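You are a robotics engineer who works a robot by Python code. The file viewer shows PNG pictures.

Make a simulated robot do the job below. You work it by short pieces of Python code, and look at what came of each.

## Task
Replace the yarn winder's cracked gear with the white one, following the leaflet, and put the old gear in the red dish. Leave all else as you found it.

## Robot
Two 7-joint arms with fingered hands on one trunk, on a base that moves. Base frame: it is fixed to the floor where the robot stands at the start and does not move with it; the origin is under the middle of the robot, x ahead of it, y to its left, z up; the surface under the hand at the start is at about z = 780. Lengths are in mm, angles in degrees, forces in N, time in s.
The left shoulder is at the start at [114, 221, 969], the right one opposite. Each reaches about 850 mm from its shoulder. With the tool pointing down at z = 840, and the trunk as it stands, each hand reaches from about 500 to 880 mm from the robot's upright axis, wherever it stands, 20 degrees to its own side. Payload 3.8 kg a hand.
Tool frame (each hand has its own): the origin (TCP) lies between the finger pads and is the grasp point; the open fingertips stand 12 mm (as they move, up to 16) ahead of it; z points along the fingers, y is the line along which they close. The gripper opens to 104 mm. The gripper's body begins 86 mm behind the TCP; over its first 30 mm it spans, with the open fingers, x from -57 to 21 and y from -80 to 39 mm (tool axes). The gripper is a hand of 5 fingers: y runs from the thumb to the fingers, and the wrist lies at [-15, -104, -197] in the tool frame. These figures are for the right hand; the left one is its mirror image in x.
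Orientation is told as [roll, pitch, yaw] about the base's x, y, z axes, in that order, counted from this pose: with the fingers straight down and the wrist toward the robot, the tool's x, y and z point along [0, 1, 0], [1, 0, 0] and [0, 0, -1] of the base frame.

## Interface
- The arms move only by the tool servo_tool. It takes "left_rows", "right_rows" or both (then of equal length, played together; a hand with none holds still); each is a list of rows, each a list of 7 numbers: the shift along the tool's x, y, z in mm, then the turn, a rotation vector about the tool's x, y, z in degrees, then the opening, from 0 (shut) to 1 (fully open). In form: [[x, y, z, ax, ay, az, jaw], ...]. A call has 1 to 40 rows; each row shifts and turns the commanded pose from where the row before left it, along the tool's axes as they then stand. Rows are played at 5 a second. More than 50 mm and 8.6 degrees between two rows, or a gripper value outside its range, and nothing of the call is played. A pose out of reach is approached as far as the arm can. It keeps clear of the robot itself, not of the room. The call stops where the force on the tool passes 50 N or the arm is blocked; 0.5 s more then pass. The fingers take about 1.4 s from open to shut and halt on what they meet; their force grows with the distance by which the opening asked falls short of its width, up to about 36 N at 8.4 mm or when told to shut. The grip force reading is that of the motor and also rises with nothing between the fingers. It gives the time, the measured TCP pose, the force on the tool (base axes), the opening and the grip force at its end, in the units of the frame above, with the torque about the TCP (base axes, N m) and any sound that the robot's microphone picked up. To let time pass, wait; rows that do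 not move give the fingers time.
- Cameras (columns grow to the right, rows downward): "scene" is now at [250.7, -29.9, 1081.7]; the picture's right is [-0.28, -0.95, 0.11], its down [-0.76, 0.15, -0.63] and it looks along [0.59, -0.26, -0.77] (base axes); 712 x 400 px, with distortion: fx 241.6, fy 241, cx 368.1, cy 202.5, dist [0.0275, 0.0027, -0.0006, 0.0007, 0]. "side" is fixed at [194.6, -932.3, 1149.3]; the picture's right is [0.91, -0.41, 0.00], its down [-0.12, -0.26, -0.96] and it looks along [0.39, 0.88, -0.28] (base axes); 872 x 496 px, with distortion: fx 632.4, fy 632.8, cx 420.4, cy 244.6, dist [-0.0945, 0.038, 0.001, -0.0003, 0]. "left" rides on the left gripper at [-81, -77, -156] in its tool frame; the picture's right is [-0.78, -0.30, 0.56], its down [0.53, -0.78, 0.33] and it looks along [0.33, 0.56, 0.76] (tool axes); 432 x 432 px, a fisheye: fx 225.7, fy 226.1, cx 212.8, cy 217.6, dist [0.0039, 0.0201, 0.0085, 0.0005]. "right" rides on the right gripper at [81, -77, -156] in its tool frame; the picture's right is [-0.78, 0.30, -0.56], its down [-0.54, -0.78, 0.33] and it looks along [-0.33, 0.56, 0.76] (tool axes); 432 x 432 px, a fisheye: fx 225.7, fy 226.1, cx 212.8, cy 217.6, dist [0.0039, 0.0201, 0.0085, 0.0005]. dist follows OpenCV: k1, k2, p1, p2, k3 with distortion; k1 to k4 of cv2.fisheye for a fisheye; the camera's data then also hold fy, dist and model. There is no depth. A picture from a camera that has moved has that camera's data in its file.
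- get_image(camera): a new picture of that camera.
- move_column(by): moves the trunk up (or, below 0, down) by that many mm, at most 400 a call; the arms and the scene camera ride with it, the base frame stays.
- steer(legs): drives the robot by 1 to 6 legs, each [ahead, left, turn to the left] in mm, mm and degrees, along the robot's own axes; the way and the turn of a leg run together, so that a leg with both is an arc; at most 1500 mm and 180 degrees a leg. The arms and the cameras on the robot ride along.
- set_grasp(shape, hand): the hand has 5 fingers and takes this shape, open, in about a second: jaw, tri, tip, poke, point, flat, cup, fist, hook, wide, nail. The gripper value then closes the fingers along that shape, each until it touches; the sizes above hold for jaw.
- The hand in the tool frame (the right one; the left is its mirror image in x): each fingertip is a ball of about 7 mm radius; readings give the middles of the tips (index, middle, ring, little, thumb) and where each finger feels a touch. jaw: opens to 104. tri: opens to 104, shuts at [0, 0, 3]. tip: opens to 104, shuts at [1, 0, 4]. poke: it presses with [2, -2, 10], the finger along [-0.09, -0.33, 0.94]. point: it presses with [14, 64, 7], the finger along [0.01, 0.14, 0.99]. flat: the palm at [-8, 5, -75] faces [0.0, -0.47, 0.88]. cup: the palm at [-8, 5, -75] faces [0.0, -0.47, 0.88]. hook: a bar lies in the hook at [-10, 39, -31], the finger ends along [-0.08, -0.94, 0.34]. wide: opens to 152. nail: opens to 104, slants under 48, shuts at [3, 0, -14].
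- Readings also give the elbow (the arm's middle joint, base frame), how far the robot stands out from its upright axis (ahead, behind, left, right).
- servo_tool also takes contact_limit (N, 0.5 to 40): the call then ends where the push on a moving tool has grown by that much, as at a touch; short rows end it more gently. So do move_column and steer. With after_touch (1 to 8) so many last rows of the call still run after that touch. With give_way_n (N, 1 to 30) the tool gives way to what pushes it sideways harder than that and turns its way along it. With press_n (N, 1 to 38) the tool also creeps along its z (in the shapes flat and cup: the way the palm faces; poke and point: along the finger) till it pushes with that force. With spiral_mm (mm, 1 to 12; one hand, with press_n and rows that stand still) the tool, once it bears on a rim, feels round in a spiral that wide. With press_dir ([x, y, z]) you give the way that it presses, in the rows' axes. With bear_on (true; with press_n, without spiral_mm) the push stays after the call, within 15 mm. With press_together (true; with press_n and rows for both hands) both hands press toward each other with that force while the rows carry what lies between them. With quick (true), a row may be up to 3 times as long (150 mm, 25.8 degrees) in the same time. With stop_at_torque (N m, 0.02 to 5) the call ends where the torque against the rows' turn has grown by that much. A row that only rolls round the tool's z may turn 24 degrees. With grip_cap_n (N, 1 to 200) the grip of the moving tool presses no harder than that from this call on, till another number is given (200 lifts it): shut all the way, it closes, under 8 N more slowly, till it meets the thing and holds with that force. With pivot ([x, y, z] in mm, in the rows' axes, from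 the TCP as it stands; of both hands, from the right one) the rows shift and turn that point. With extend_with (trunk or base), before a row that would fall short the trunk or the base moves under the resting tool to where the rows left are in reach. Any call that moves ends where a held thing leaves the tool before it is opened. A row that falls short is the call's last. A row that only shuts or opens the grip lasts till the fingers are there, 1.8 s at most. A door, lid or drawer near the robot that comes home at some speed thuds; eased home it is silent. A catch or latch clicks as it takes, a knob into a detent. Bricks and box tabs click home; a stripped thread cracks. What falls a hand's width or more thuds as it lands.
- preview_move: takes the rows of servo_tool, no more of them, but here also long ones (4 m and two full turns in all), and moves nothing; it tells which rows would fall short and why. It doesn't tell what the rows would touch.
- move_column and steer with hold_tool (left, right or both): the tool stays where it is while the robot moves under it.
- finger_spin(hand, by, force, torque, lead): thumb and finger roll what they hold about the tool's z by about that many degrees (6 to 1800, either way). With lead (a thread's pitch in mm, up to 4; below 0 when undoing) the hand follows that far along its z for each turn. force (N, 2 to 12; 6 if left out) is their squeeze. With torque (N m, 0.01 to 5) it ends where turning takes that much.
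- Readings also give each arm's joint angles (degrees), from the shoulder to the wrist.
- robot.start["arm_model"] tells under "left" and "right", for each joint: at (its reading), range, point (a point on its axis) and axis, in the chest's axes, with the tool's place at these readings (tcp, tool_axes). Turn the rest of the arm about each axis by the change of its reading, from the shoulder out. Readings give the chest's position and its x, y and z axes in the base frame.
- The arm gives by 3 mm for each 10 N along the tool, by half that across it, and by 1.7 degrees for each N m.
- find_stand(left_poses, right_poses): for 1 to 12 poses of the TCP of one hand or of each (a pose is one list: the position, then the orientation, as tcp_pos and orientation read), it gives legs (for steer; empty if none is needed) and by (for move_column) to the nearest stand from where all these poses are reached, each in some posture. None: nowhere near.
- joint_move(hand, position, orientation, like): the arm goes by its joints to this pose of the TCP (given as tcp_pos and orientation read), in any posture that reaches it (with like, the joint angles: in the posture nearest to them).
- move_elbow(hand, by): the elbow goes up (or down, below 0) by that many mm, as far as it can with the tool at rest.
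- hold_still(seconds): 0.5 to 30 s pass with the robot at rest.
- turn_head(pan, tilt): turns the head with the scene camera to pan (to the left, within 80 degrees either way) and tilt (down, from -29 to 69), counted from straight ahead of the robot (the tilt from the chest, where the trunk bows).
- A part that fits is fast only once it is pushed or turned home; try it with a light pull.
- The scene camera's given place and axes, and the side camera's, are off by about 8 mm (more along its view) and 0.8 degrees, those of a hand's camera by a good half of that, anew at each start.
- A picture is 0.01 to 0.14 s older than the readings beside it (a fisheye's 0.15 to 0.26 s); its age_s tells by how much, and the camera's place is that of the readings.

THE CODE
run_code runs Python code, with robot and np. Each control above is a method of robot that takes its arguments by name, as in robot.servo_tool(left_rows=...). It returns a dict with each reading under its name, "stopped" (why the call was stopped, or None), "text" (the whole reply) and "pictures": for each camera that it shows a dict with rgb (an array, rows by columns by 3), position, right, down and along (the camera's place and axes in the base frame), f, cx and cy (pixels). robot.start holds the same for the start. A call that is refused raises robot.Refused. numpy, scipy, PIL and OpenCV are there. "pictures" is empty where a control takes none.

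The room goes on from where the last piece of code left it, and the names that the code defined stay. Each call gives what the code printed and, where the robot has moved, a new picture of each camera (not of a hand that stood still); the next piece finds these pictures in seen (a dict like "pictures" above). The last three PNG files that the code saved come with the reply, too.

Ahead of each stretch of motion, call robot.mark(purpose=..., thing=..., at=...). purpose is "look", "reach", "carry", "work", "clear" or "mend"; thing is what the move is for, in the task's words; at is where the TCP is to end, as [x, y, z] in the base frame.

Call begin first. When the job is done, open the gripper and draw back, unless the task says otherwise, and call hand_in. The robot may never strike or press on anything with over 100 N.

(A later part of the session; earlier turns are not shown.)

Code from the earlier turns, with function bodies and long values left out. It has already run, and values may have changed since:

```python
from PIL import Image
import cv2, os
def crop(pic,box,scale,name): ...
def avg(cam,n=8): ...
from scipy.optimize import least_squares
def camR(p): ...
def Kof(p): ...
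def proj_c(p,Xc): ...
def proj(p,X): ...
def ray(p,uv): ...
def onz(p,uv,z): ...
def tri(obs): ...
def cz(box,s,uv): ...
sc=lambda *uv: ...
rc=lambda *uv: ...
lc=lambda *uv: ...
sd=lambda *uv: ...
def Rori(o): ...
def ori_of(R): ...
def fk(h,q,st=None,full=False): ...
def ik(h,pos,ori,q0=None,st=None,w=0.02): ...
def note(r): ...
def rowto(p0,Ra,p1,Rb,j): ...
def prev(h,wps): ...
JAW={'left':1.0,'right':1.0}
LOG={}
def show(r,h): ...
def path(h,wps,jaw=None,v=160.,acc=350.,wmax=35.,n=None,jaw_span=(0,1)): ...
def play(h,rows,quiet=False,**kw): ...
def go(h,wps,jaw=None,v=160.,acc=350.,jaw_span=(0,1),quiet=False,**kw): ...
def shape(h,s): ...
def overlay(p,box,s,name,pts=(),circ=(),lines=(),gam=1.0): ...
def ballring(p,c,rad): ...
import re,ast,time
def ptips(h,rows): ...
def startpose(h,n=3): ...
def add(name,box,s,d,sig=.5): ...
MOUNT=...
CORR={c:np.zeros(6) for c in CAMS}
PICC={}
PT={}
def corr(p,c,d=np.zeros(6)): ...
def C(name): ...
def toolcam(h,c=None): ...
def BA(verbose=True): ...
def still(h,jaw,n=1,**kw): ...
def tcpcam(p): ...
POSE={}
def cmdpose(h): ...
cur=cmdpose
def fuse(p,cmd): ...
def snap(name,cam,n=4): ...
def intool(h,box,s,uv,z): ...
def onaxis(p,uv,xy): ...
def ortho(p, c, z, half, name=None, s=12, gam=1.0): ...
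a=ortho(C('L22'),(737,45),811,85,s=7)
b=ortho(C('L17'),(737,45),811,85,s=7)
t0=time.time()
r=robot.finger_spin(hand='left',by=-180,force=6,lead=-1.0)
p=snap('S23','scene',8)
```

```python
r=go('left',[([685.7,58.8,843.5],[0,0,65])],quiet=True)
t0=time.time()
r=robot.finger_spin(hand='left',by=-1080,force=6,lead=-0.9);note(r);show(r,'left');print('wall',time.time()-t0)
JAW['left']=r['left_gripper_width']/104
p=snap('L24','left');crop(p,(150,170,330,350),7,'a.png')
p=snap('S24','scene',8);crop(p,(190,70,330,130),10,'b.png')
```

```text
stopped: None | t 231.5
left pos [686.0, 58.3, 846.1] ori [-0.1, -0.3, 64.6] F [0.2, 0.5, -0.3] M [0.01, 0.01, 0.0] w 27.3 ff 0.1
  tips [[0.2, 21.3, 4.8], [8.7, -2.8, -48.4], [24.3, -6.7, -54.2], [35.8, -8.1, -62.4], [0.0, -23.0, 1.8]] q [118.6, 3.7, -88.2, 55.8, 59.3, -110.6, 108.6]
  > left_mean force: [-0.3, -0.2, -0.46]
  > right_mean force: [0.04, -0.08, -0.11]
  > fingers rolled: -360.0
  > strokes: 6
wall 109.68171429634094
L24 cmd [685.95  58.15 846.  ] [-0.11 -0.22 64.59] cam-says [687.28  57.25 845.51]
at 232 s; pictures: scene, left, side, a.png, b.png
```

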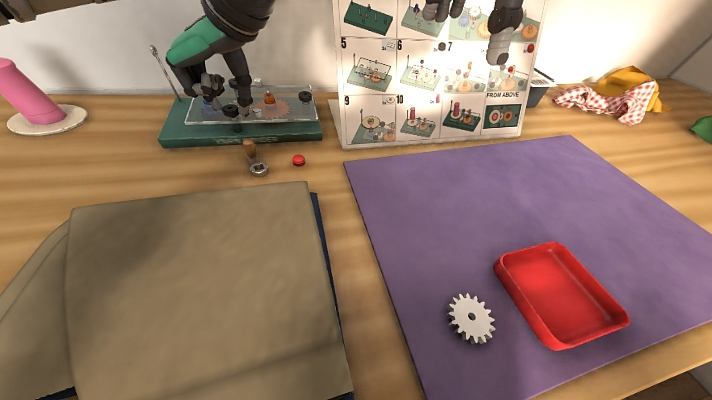

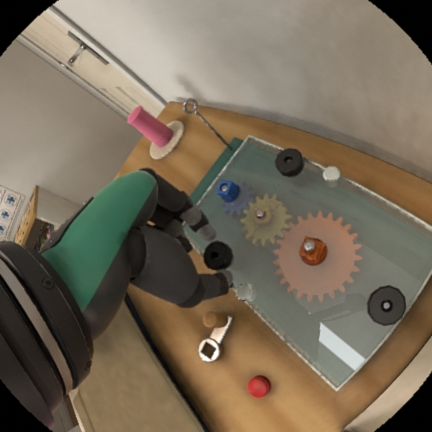

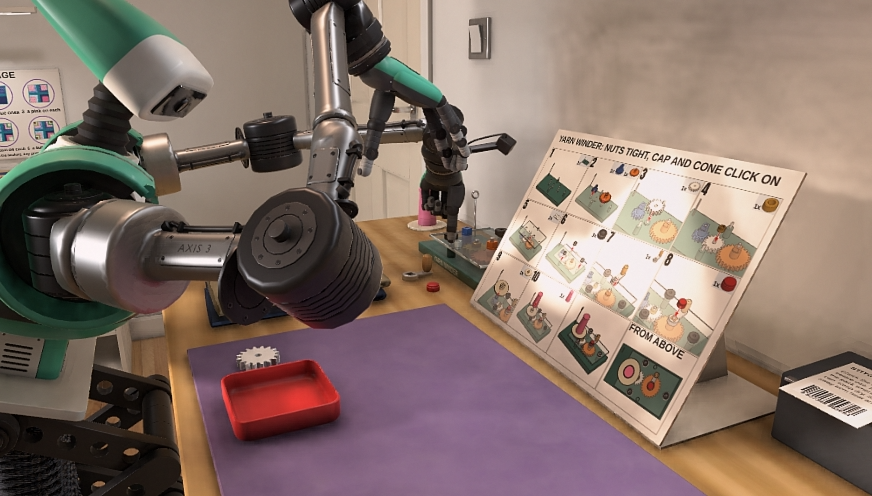

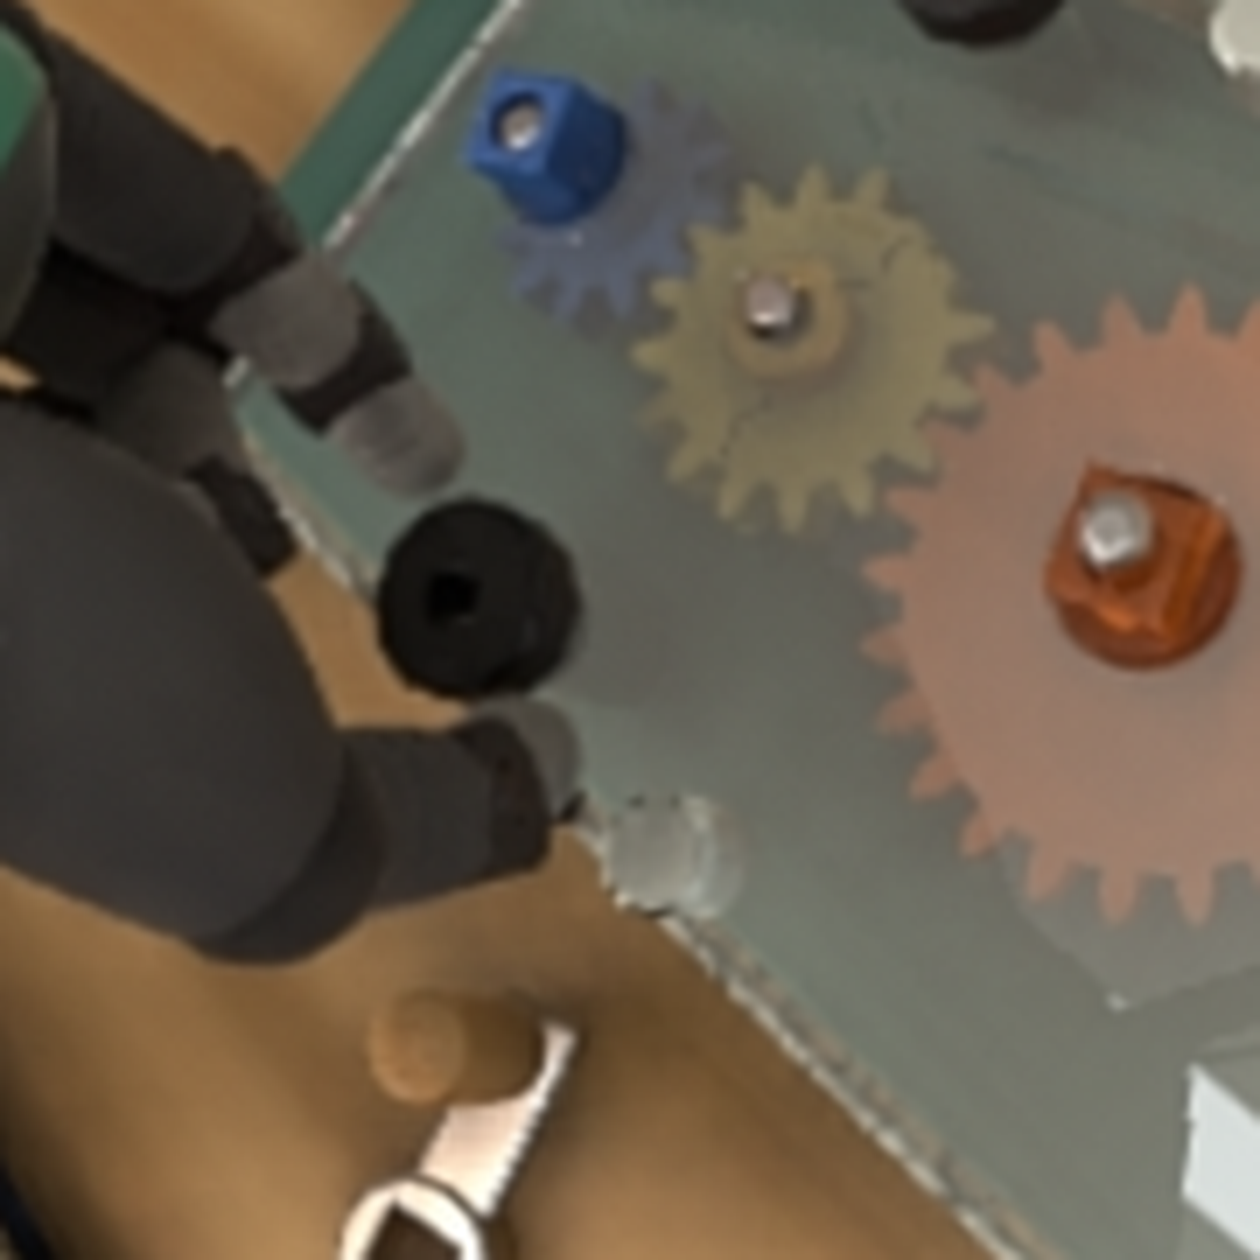

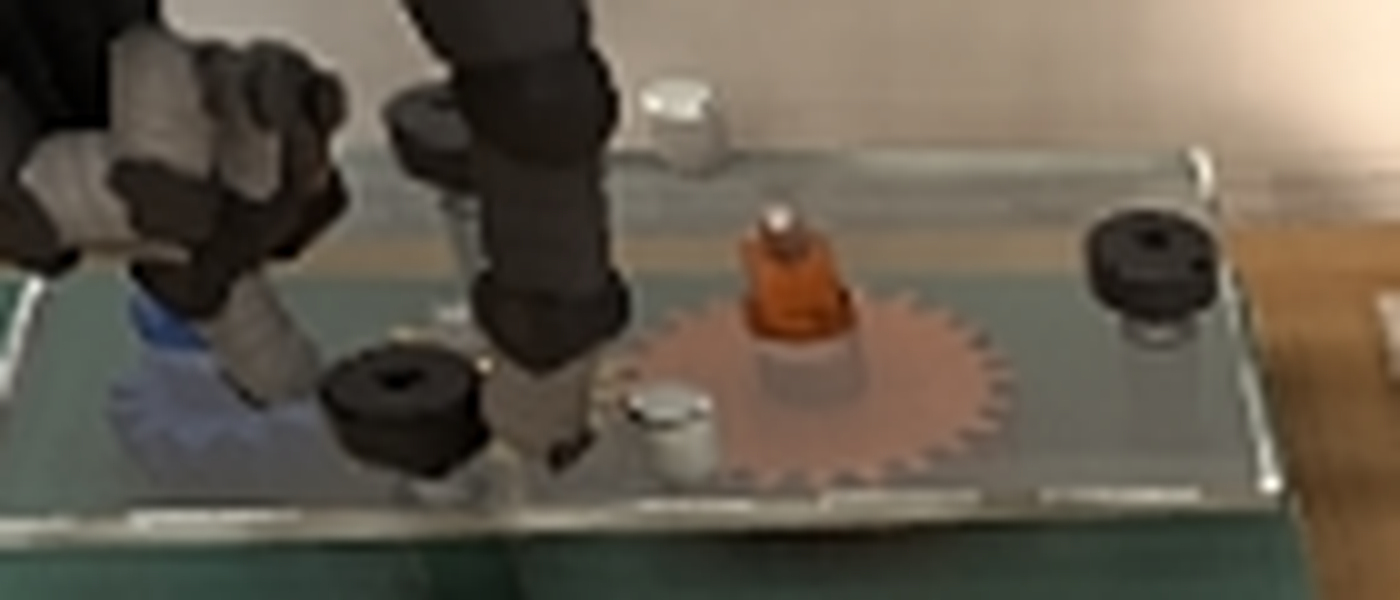

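```python
def locate(name,box,s,d,quiet=False):
    p=LOG[name];keys=list(d);uv=np.array([cz(box,s,d[k][:2]) for k in keys]);X=np.array([PT[k] for k in keys])
    f=lambda x:np.r_[((proj(corr(p,CORR[p['cam']],x),X)-uv)/.4).ravel(),x/np.array([.7,.7,.7,.09,.09,.09])]
    r=least_squares(f,np.zeros(6));PICC[name]=r.x
    if not quiet: print(name,'shift',r.x,'res px',(r.fun[:-6]*.4).round(1))
    if p['cam'] in MOUNT:
        tc=toolcam(p['cam']);c=C(name);R=camR(c)@camR(tc).T;t=c['position']-R@tc['position']
        if not quiet: print('  true TCP',t,ori_of(R),' minus cmd',t-p['cmd'][0])
        p['true']=(t,R);return t,R
locate('L23',(150,170),7,dict(pinO=(1121,539),pinI=(778,305),pinBlue=(527,124),knobF=(659,856)))
print(onaxis(C('L23'),cz((150,170),7,(460,598)),PT['nutF'][:2]))
locate('L24',(150,170),7,dict(pinO=(1112,530),pinI=(768,303),pinBlue=(519,124),knobF=(652,853)))
print(onaxis(C('L24'),cz((150,170),7,(452,593)),PT['nutF'][:2]))
locate('S24',(190,70),10,dict(pinO=(778,219),nutR=(1152,238),knobF=(667,403),knobB=(676,98)))
print(onaxis(C('S24'),cz((190,70),10,(401,378)),PT['nutF'][:2]))
locate('S23',(190,70),10,dict(pinO=(774,201),nutR=(1151,225),knobF=(666,389),knobB=(676,80)))
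print(onaxis(C('S23'),cz((190,70),10,(398,367)),PT['nutF'][:2]))
overlay(C('L24'),(190,225,250,285),18,'a.png',circ=[([*PT['nutF'][:2],843.5],11.5),([*PT['nutF'][:2],835],12.2)],gam=.5)
overlay(C('L21'),(190,225,250,285),18,'b.png',circ=[([*PT['nutF'][:2],841.2],11.5),([*PT['nutF'][:2],832.7],12.2)],gam=.5)
```

```text
L23 shift [ 0.08 -0.11 -0.27 -0.02 -0.01  0.03] res px [-0.2 -0.4  0.1  0.3 -0.  -0.   0.2  0.2]
  true TCP [685.54  59.28 845.55] [-0.21 -0.13 64.92]  minus cmd [ 0.29 -0.72 -0.45]
[685.8   58.27 843.28]
L24 shift [-0.3   0.36 -0.37 -0.    0.01  0.02] res px [-0.4 -0.2  0.2  0.2 -0.1  0.   0.2  0. ]
  true TCP [685.93  58.3  845.53] [-0.11 -0.22 64.56]  minus cmd [-0.02  0.15 -0.47]
[686.06  58.35 843.74]
S24 shift [ 0.05 -0.07 -0.03  0.    0.   -0.02] res px [-0.1 -0.1 -0.2  0.2 -0.  -0.1  0.3 -0.1]
[685.82  58.07 843.73]
S23 shift [ 0.05  0.03  0.03  0.01  0.   -0.01] res px [ 0.1  0.1 -0.   0.  -0.2 -0.3  0.1  0.1]
[685.8   58.14 842.84]
at 232 s; pictures: a.png, b.png
```

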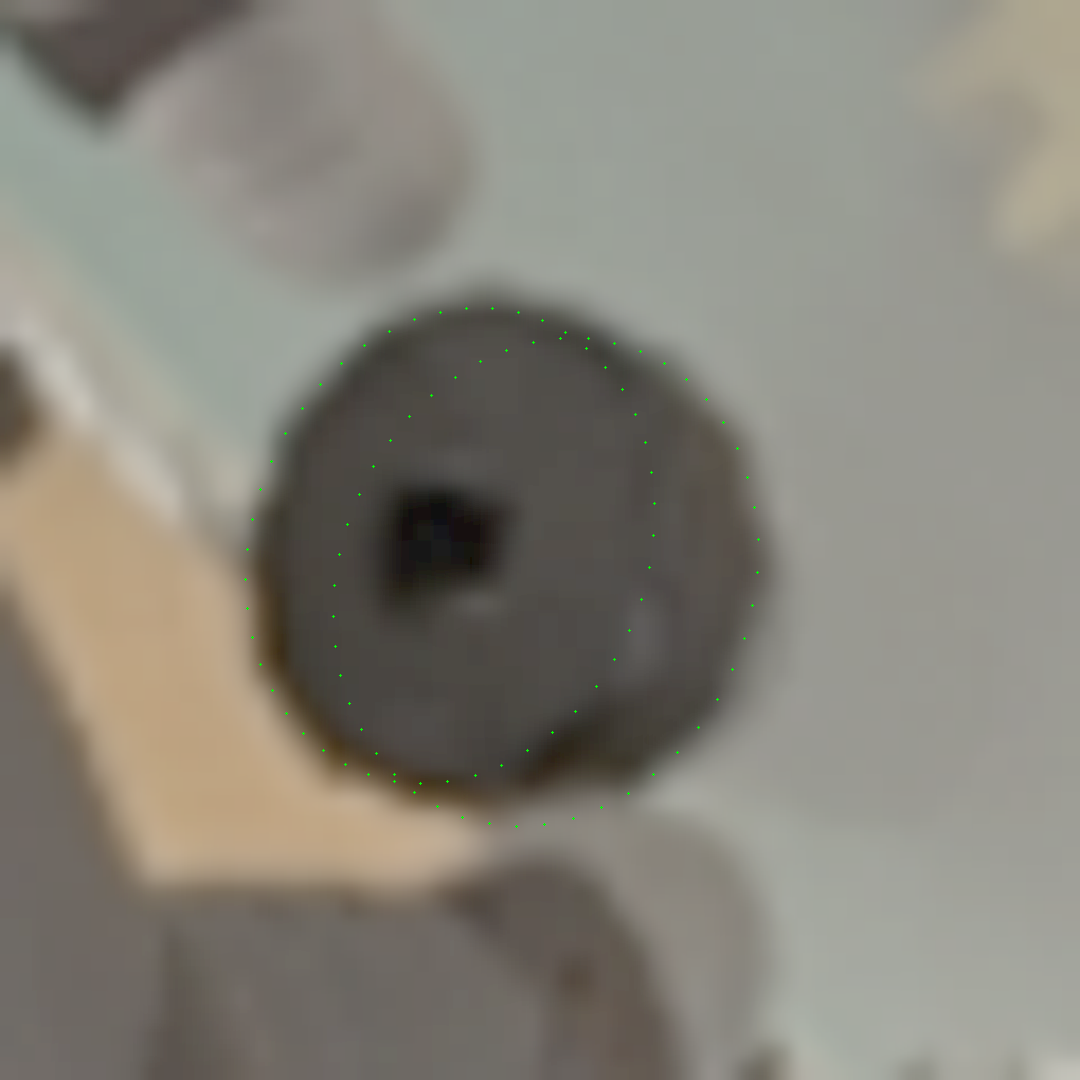

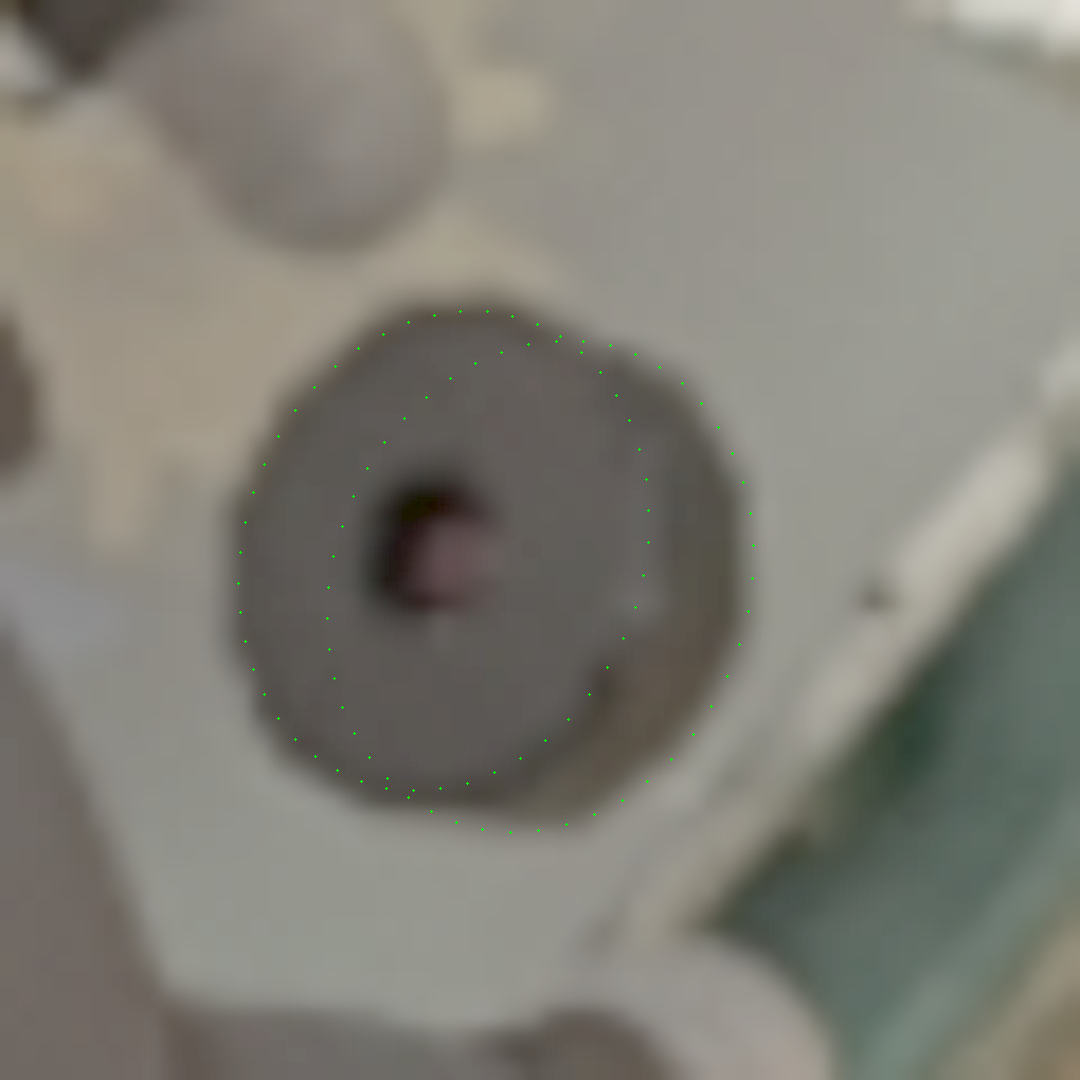

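```python
r=go('left',[([685.8,58.3,844],[0,0,65])],quiet=True)
t0=time.time()
r=robot.finger_spin(hand='left',by=-1080,force=6,lead=-0.5);note(r);show(r,'left');print('wall',time.time()-t0)
JAW['left']=r['left_gripper_width']/104
p=snap('L25','left');crop(p,(150,170,330,350),7,'a.png')
p=snap('S25','scene',8);crop(p,(190,70,330,130),10,'b.png')
```

```text
stopped: it has come off its thread and is still held | t 257.1
left pos [685.7, 57.5, 850.2] ori [0.0, 0.1, 64.7] F [0.8, 0.2, 0.2] M [0.02, 0.02, 0.01] w 20.6 ff 6.0
  tips [[0.0, 16.3, 4.1], [9.1, -2.1, -58.5], [25.4, -5.6, -65.5], [36.3, -5.3, -70.8], [-0.2, -18.5, 3.3]] q [114.4, 2.9, -79.3, 55.1, 50.0, -114.3, 105.6]
  > left_touch: [[0.2, 12.8, 3.4], -, -, -, [-1.3, -11.5, 3.6]]
  > fingers rolled: -180.0
  > strokes: 3
  > stopped: it has come off its thread and is still held
wall 36.66407370567322
L25 cmd [686.45  58.2  850.  ] [-0.1   0.07 64.84] cam-says [686.79  57.13 849.11]
at 257 s; pictures: scene, left, side, a.png, b.png
```

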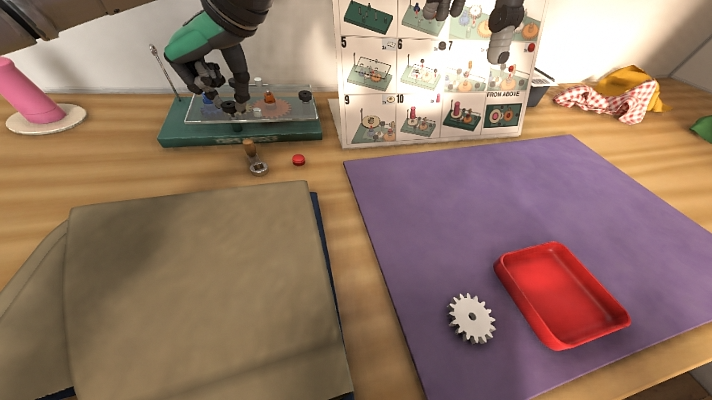

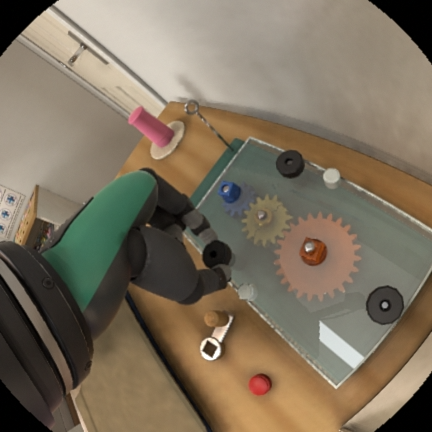

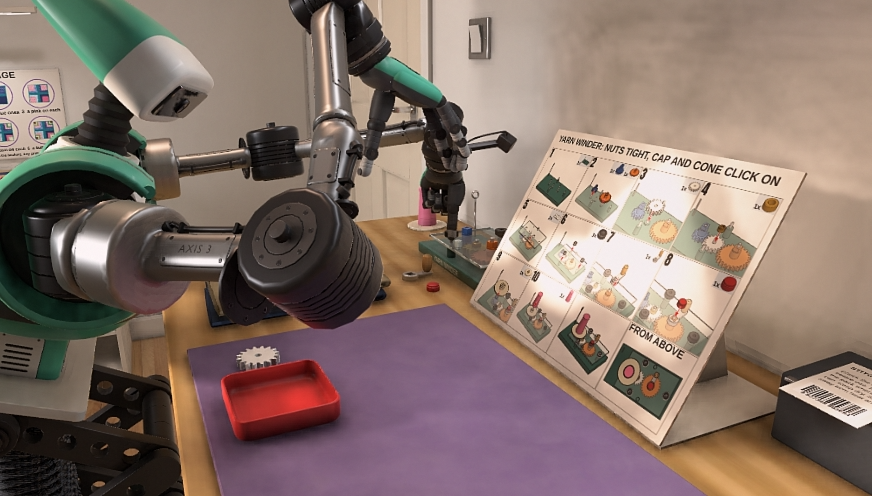

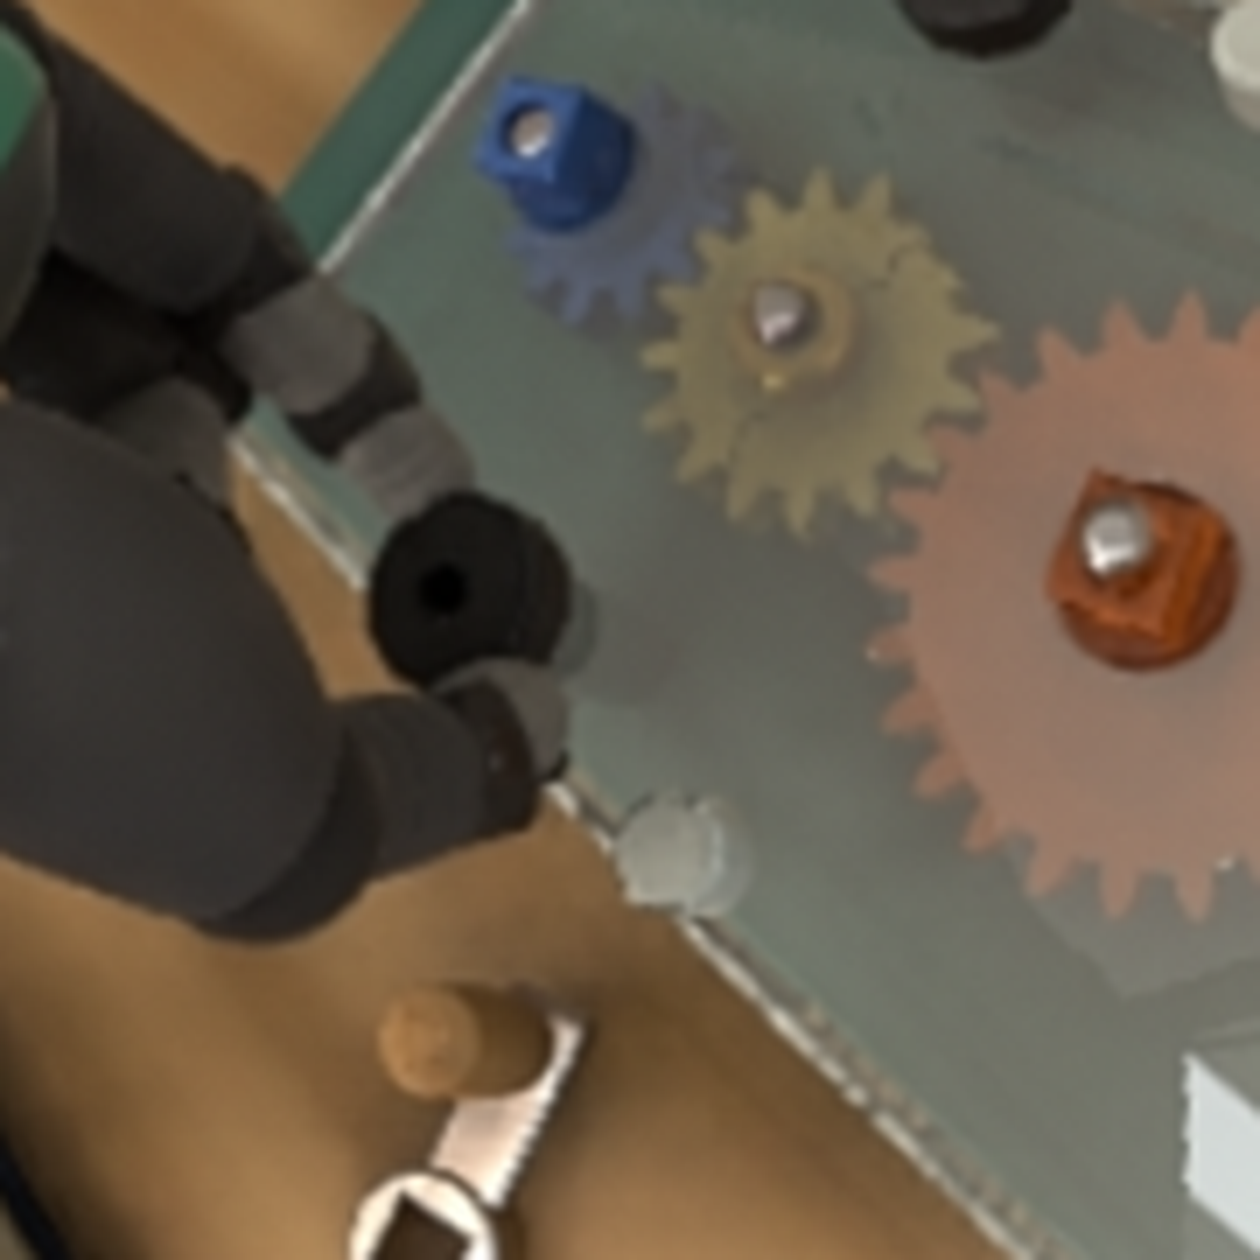

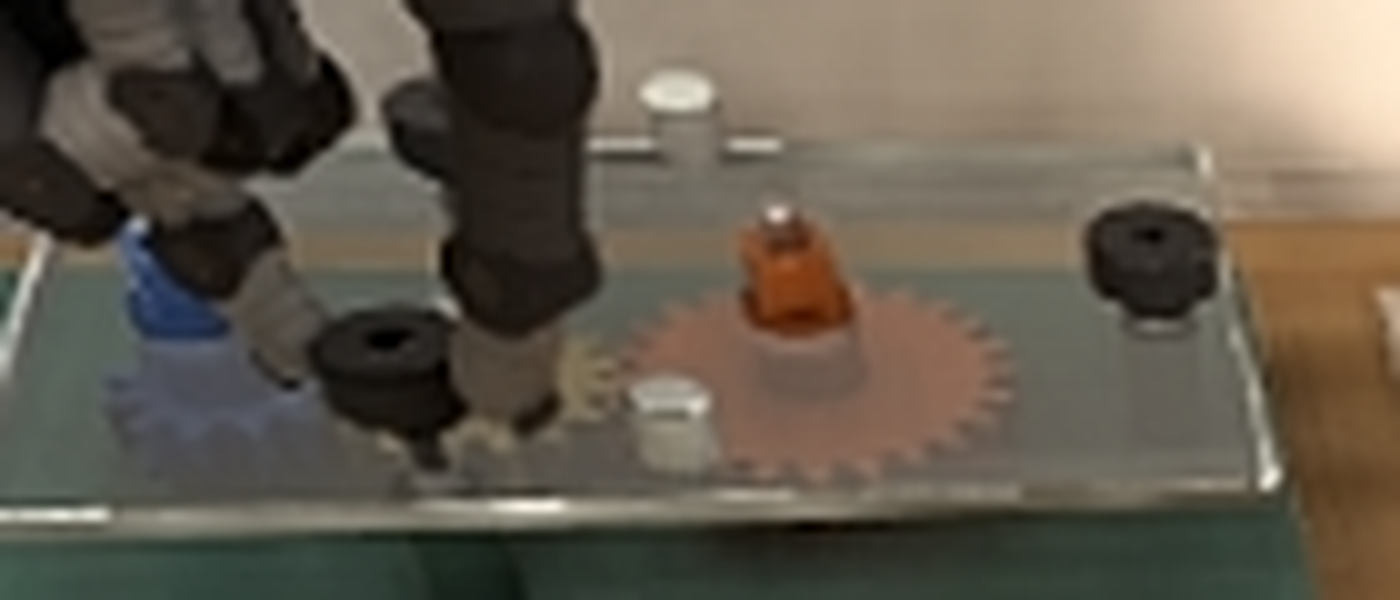

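```python
JAW['left']=0.0
robot.mark(purpose='carry',thing='front nut',at=[605,100,795])
wp=[([686.3,58.2,862],[0,0,65]),([675,64,872],[0,0,50]),([630,88,862],[0,0,5]),([606,100,825],[0,0,-20]),([605,100,802],[0,0,-25])]
rows=path('left',wp,v=140,wmax=40)
r=play('left',rows,grip_cap_n=8)
p=snap('L26','left');crop(p,(150,120,350,320),6,'a.png')
r=play('left',[[0,0,2,0,0,0,0]]+[[0,0,1.2,0,0,0,0]]*8,contact_limit=2)
p=snap('L27','left');POSE['nutFpark']=p['cmd'];crop(p,(170,200,270,300),9,'b.png')
p=snap('S27','scene',6);crop(p,(150,110,330,200),8,'c.png')
```

```text
Traceback (most recent call last):
  File "code38", line 6, in <module>
    r=play('left',rows,grip_cap_n=8)
  File "code7", line 37, in play
    r=robot.servo_tool(**{h+'_rows':rows},**kw);note(r);JAW[h]=rows[-1][6]
Refused: row 3 steps farther than a row can; nothing moved
at 257 s; pictures: scene, side
```

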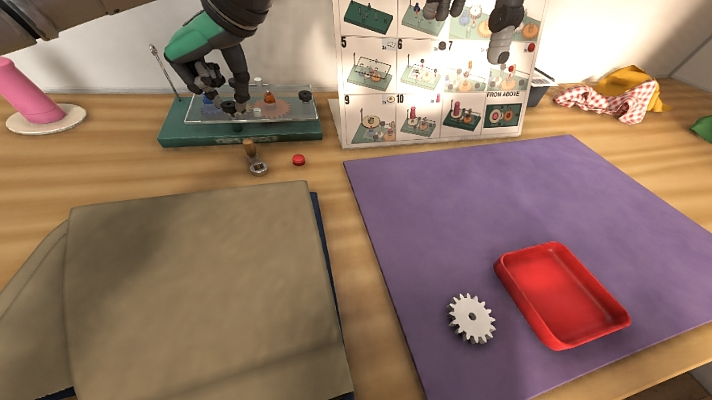

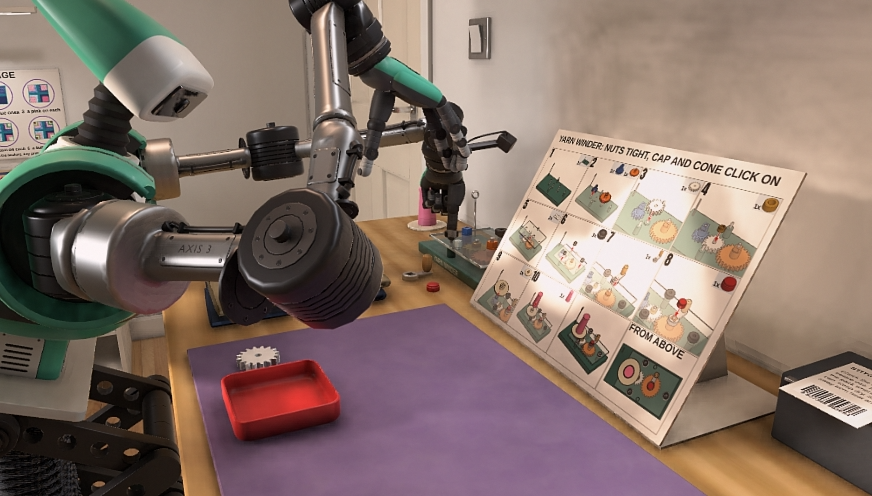

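```python
_path=path
def path(h,wps,jaw=None,v=160.,acc=350.,wmax=35.,n=None,jaw_span=(0,1),start=None):
    global cur
    st=start or cmdpose(h);old=cur;cur=lambda hh:st
    try:
        for k in range(12):
            rows=_path(h,wps,jaw,v*.9**k,acc,wmax*.9**k,n,jaw_span);a=np.array(rows)
            if np.linalg.norm(a[:,:3],axis=1).max()<49 and np.linalg.norm(a[:,3:6],axis=1).max()<8.5: return rows
    finally: cur=old
def lifted(h,steps,wps,j=None,**kw):
    """straight lift by small rows, flowing on into a path"""
    p,R=cmdpose(h);j=JAW[h] if j is None else j
    pre=[[*map(float,R.T@np.array([0,0,s])),0,0,0,j] for s in steps];JAW[h]=j
    return pre+path(h,wps,start=(p+[0,0,sum(steps)],R),**kw)
wp=[([680,61,872],[0,0,57]),([630,88,862],[0,0,5]),([606,100,825],[0,0,-20]),([605,100,802],[0,0,-25])]
rows=lifted('left',[2,4,6],wp,v=140,wmax=38)
r=play('left',rows,grip_cap_n=8)
p=snap('L26','left');crop(p,(150,120,350,320),6,'a.png')
r=play('left',[[0,0,2,0,0,0,0]]+[[0,0,1.2,0,0,0,0]]*8,contact_limit=2)
p=snap('L27','left');POSE['nutFpark']=p['cmd'];crop(p,(170,200,270,300),9,'b.png')
p=snap('S27','scene',6);crop(p,(150,110,330,200),8,'c.png')
```

```text
stopped: None | t 260.9
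left pos [605.5, 99.8, 802.5] ori [0.1, -0.1, -25.0] F [0.2, 0.2, -0.3] M [0.0, 0.01, 0.02] w 20.6 ff 8.8
  tips [[-1.5, 16.5, 4.2], [9.1, -2.1, -58.5], [25.4, -5.6, -65.5], [36.3, -5.3, -70.8], [-0.2, -18.5, 3.3]] q [111.3, 49.6, -84.7, 109.2, 69.2, -64.8, 38.6]
  > left_touch: [[-1.2, 12.8, 3.9], -, -, -, [-0.9, -12.4, 2.8]]
  > left joints allow a turn about the tool's z of: [170.0, -170.0]
L26 cmd [605.15 100.05 802.  ] [  0.01  -0.03 -25.01] cam-says [605.78 100.05 802.76]
stopped: stopped in row 9 (left hand): the force on the tool changed by as much as was asked; the commanded pose now lies on the row's line, as far along as the tool got | t 263.2
left pos [603.6, 100.0, 794.1] ori [0.0, -0.1, -25.0] F [-0.4, 0.1, 0.6] M [0.0, -0.01, -0.04] w 21.6 ff 8.3
  tips [[-1.5, 16.5, 4.2], [9.1, -2.1, -58.5], [25.4, -5.6, -65.5], [36.3, -5.3, -70.8], [-1.2, -17.3, 3.0]] q [110.3, 49.8, -84.9, 109.5, 68.0, -64.1, 39.2]
  > left_touch: [[-1.5, 12.0, 4.3], -, -, -, [-0.5, -12.1, 3.3]]
  > left joints allow a turn about the tool's z of: [170.0, -160.0]
  > stopped in row 9 (left hand): the force on the tool changed by as much as was asked; the commanded pose now lies on the row's line, as far along as the tool got
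L27 cmd [605.1 100.1 794. ] [  0.01  -0.03 -25.01] cam-says [605.9  100.5  793.39]
at 263 s; pictures: scene, left, side, a.png, b.png, c.png
```

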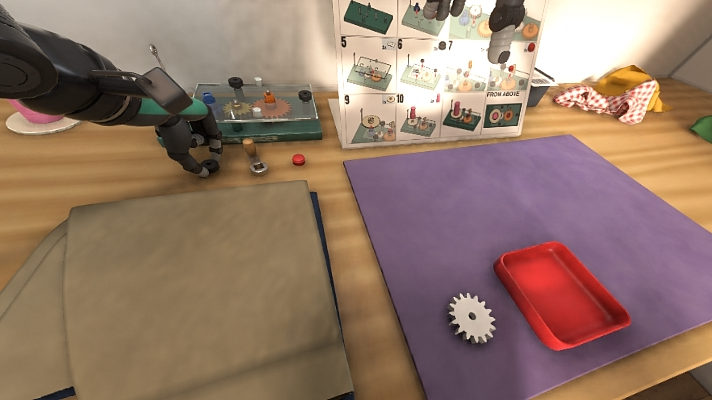

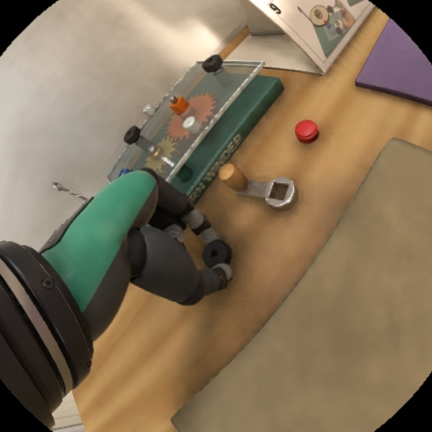

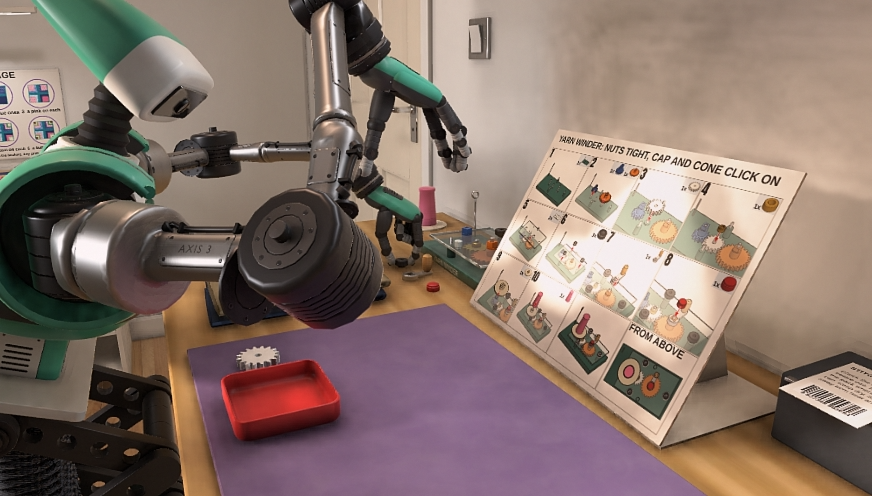

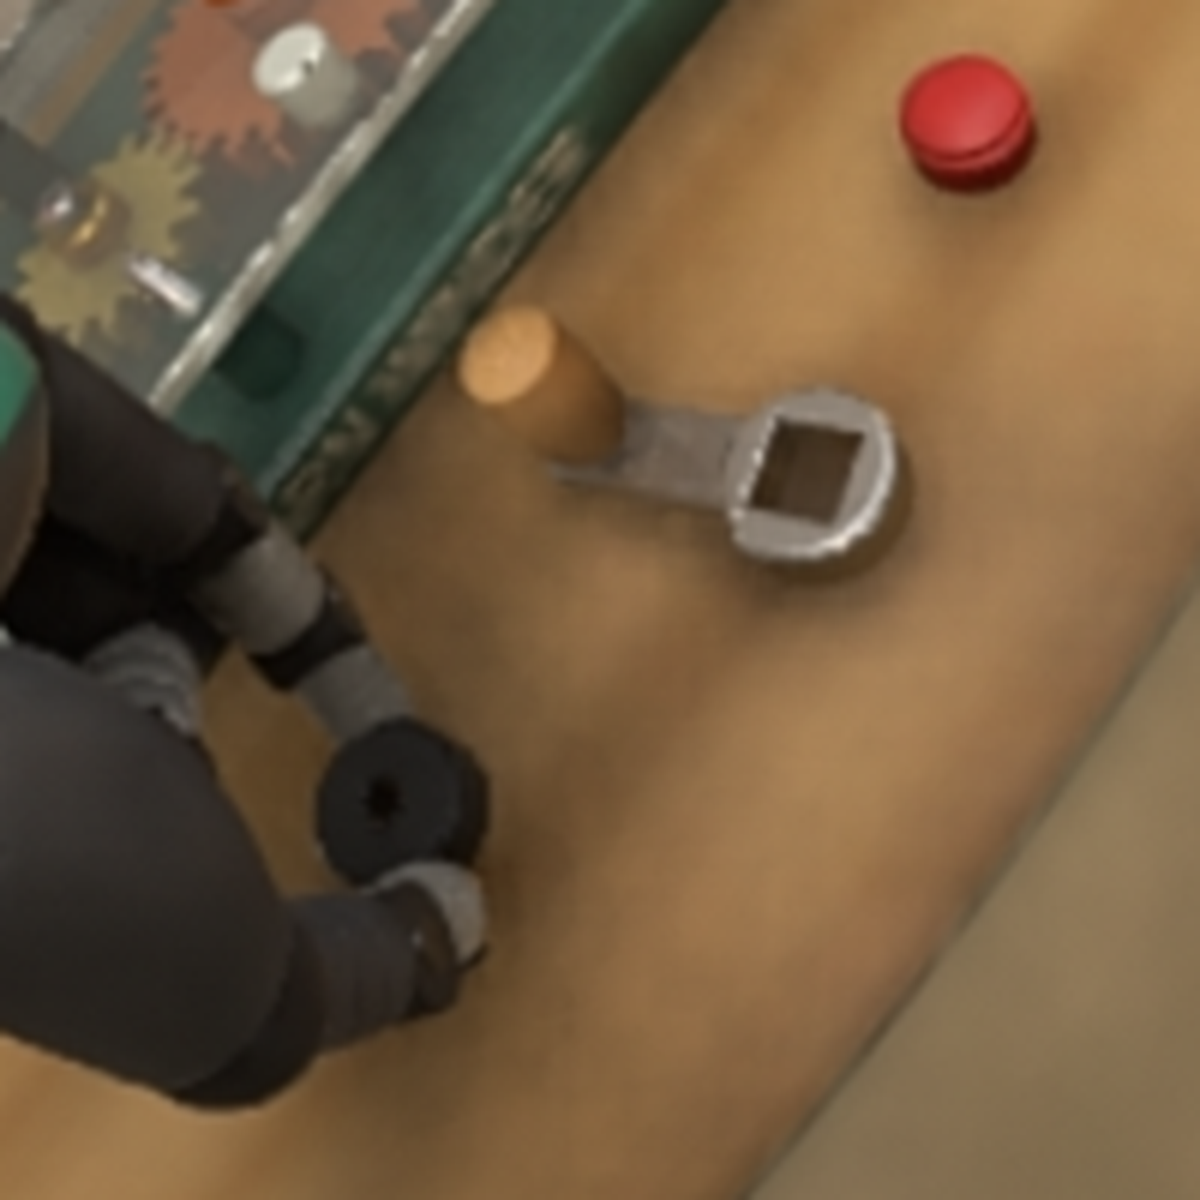

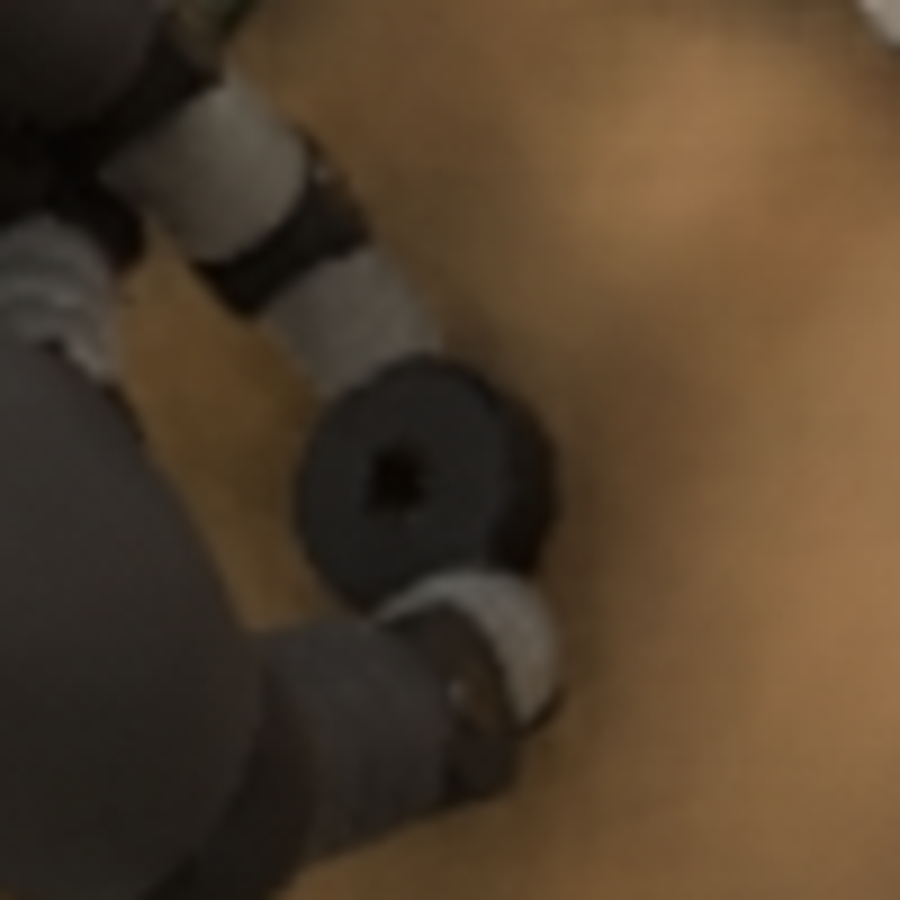

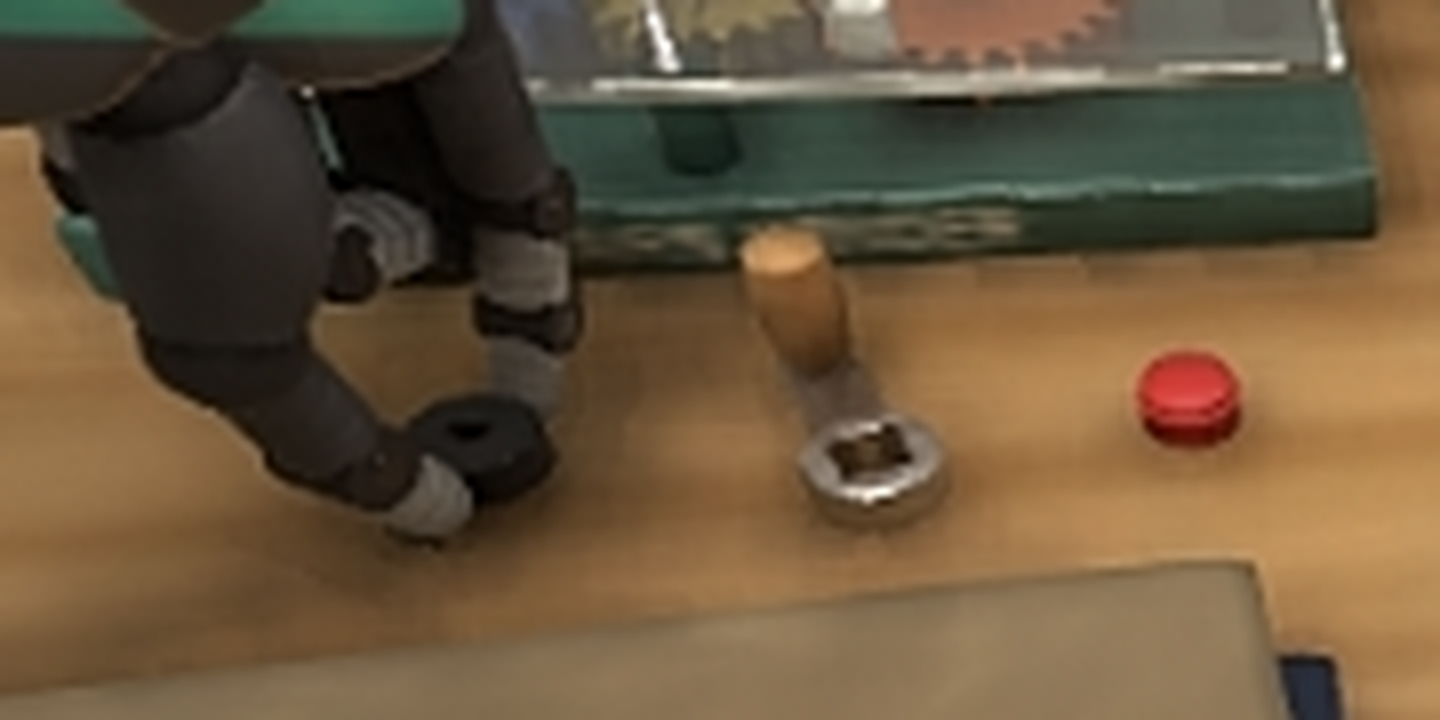

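```python
robot.mark(purpose='clear',thing='front nut',at=[605,100,825])
r=play('left',[[0,0,0,0,0,0,0.26],[0,0,0,0,0,0,0.33]],quiet=True)
p=snap('L28','left');crop(p,(170,200,270,300),9,'c.png')
robot.mark(purpose='reach',thing='right nut',at=[734,-70,841.5])
wp=[([605,100,825],[0,0,-25]),([630,70,868],[0,0,-30]),([700,-30,878],[0,0,-44]),([733.5,-69,868],[0,0,-50]),([733.8,-70,858],[0,0,-50])]
print(prev('left',wp))
r=go('left',wp,v=150)
p=snap('L29','left');crop(p,(100,100,400,400),4.5,'a.png')
p=snap('S29','scene',6);crop(p,(200,0,400,150),7,'b.png')
```

```text
L28 cmd [605.3  100.05 794.  ] [  0.01  -0.02 -25.01] cam-says [605.99 100.53 792.82]
every row is in reach
left fingertips at the last pose, as now bent (base frame): [[749.0, -88.0, 854.0], [738.0, -61.0, 906.0], [748.0, -49.0, 916.0], [756.0, -40.0, 922.0], [718.0, -51.0, 855.0]]
stopped: None | t 267.8
left pos [734.2, -71.5, 857.9] ori [0.0, 0.0, -50.0] F [-0.1, 0.6, 0.2] M [-0.04, 0.0, -0.02] w 36.3 ff 0.0
  tips [[0.0, 23.3, 3.5], [9.1, -4.0, -48.1], [24.8, -6.3, -54.6], [36.2, -7.7, -61.0], [0.3, -24.9, 3.1]] q [114.6, 0.2, -74.7, 38.7, 87.8, -65.7, -13.1]
  > left joints allow a turn about the tool's z of: [10.0, -80.0]
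L29 cmd [733.7  -70.15 858.  ] [  0.     0.   -49.99] cam-says [732.64 -69.71 858.14]
at 268 s; pictures: scene, left, side, c.png, a.png, b.png
```

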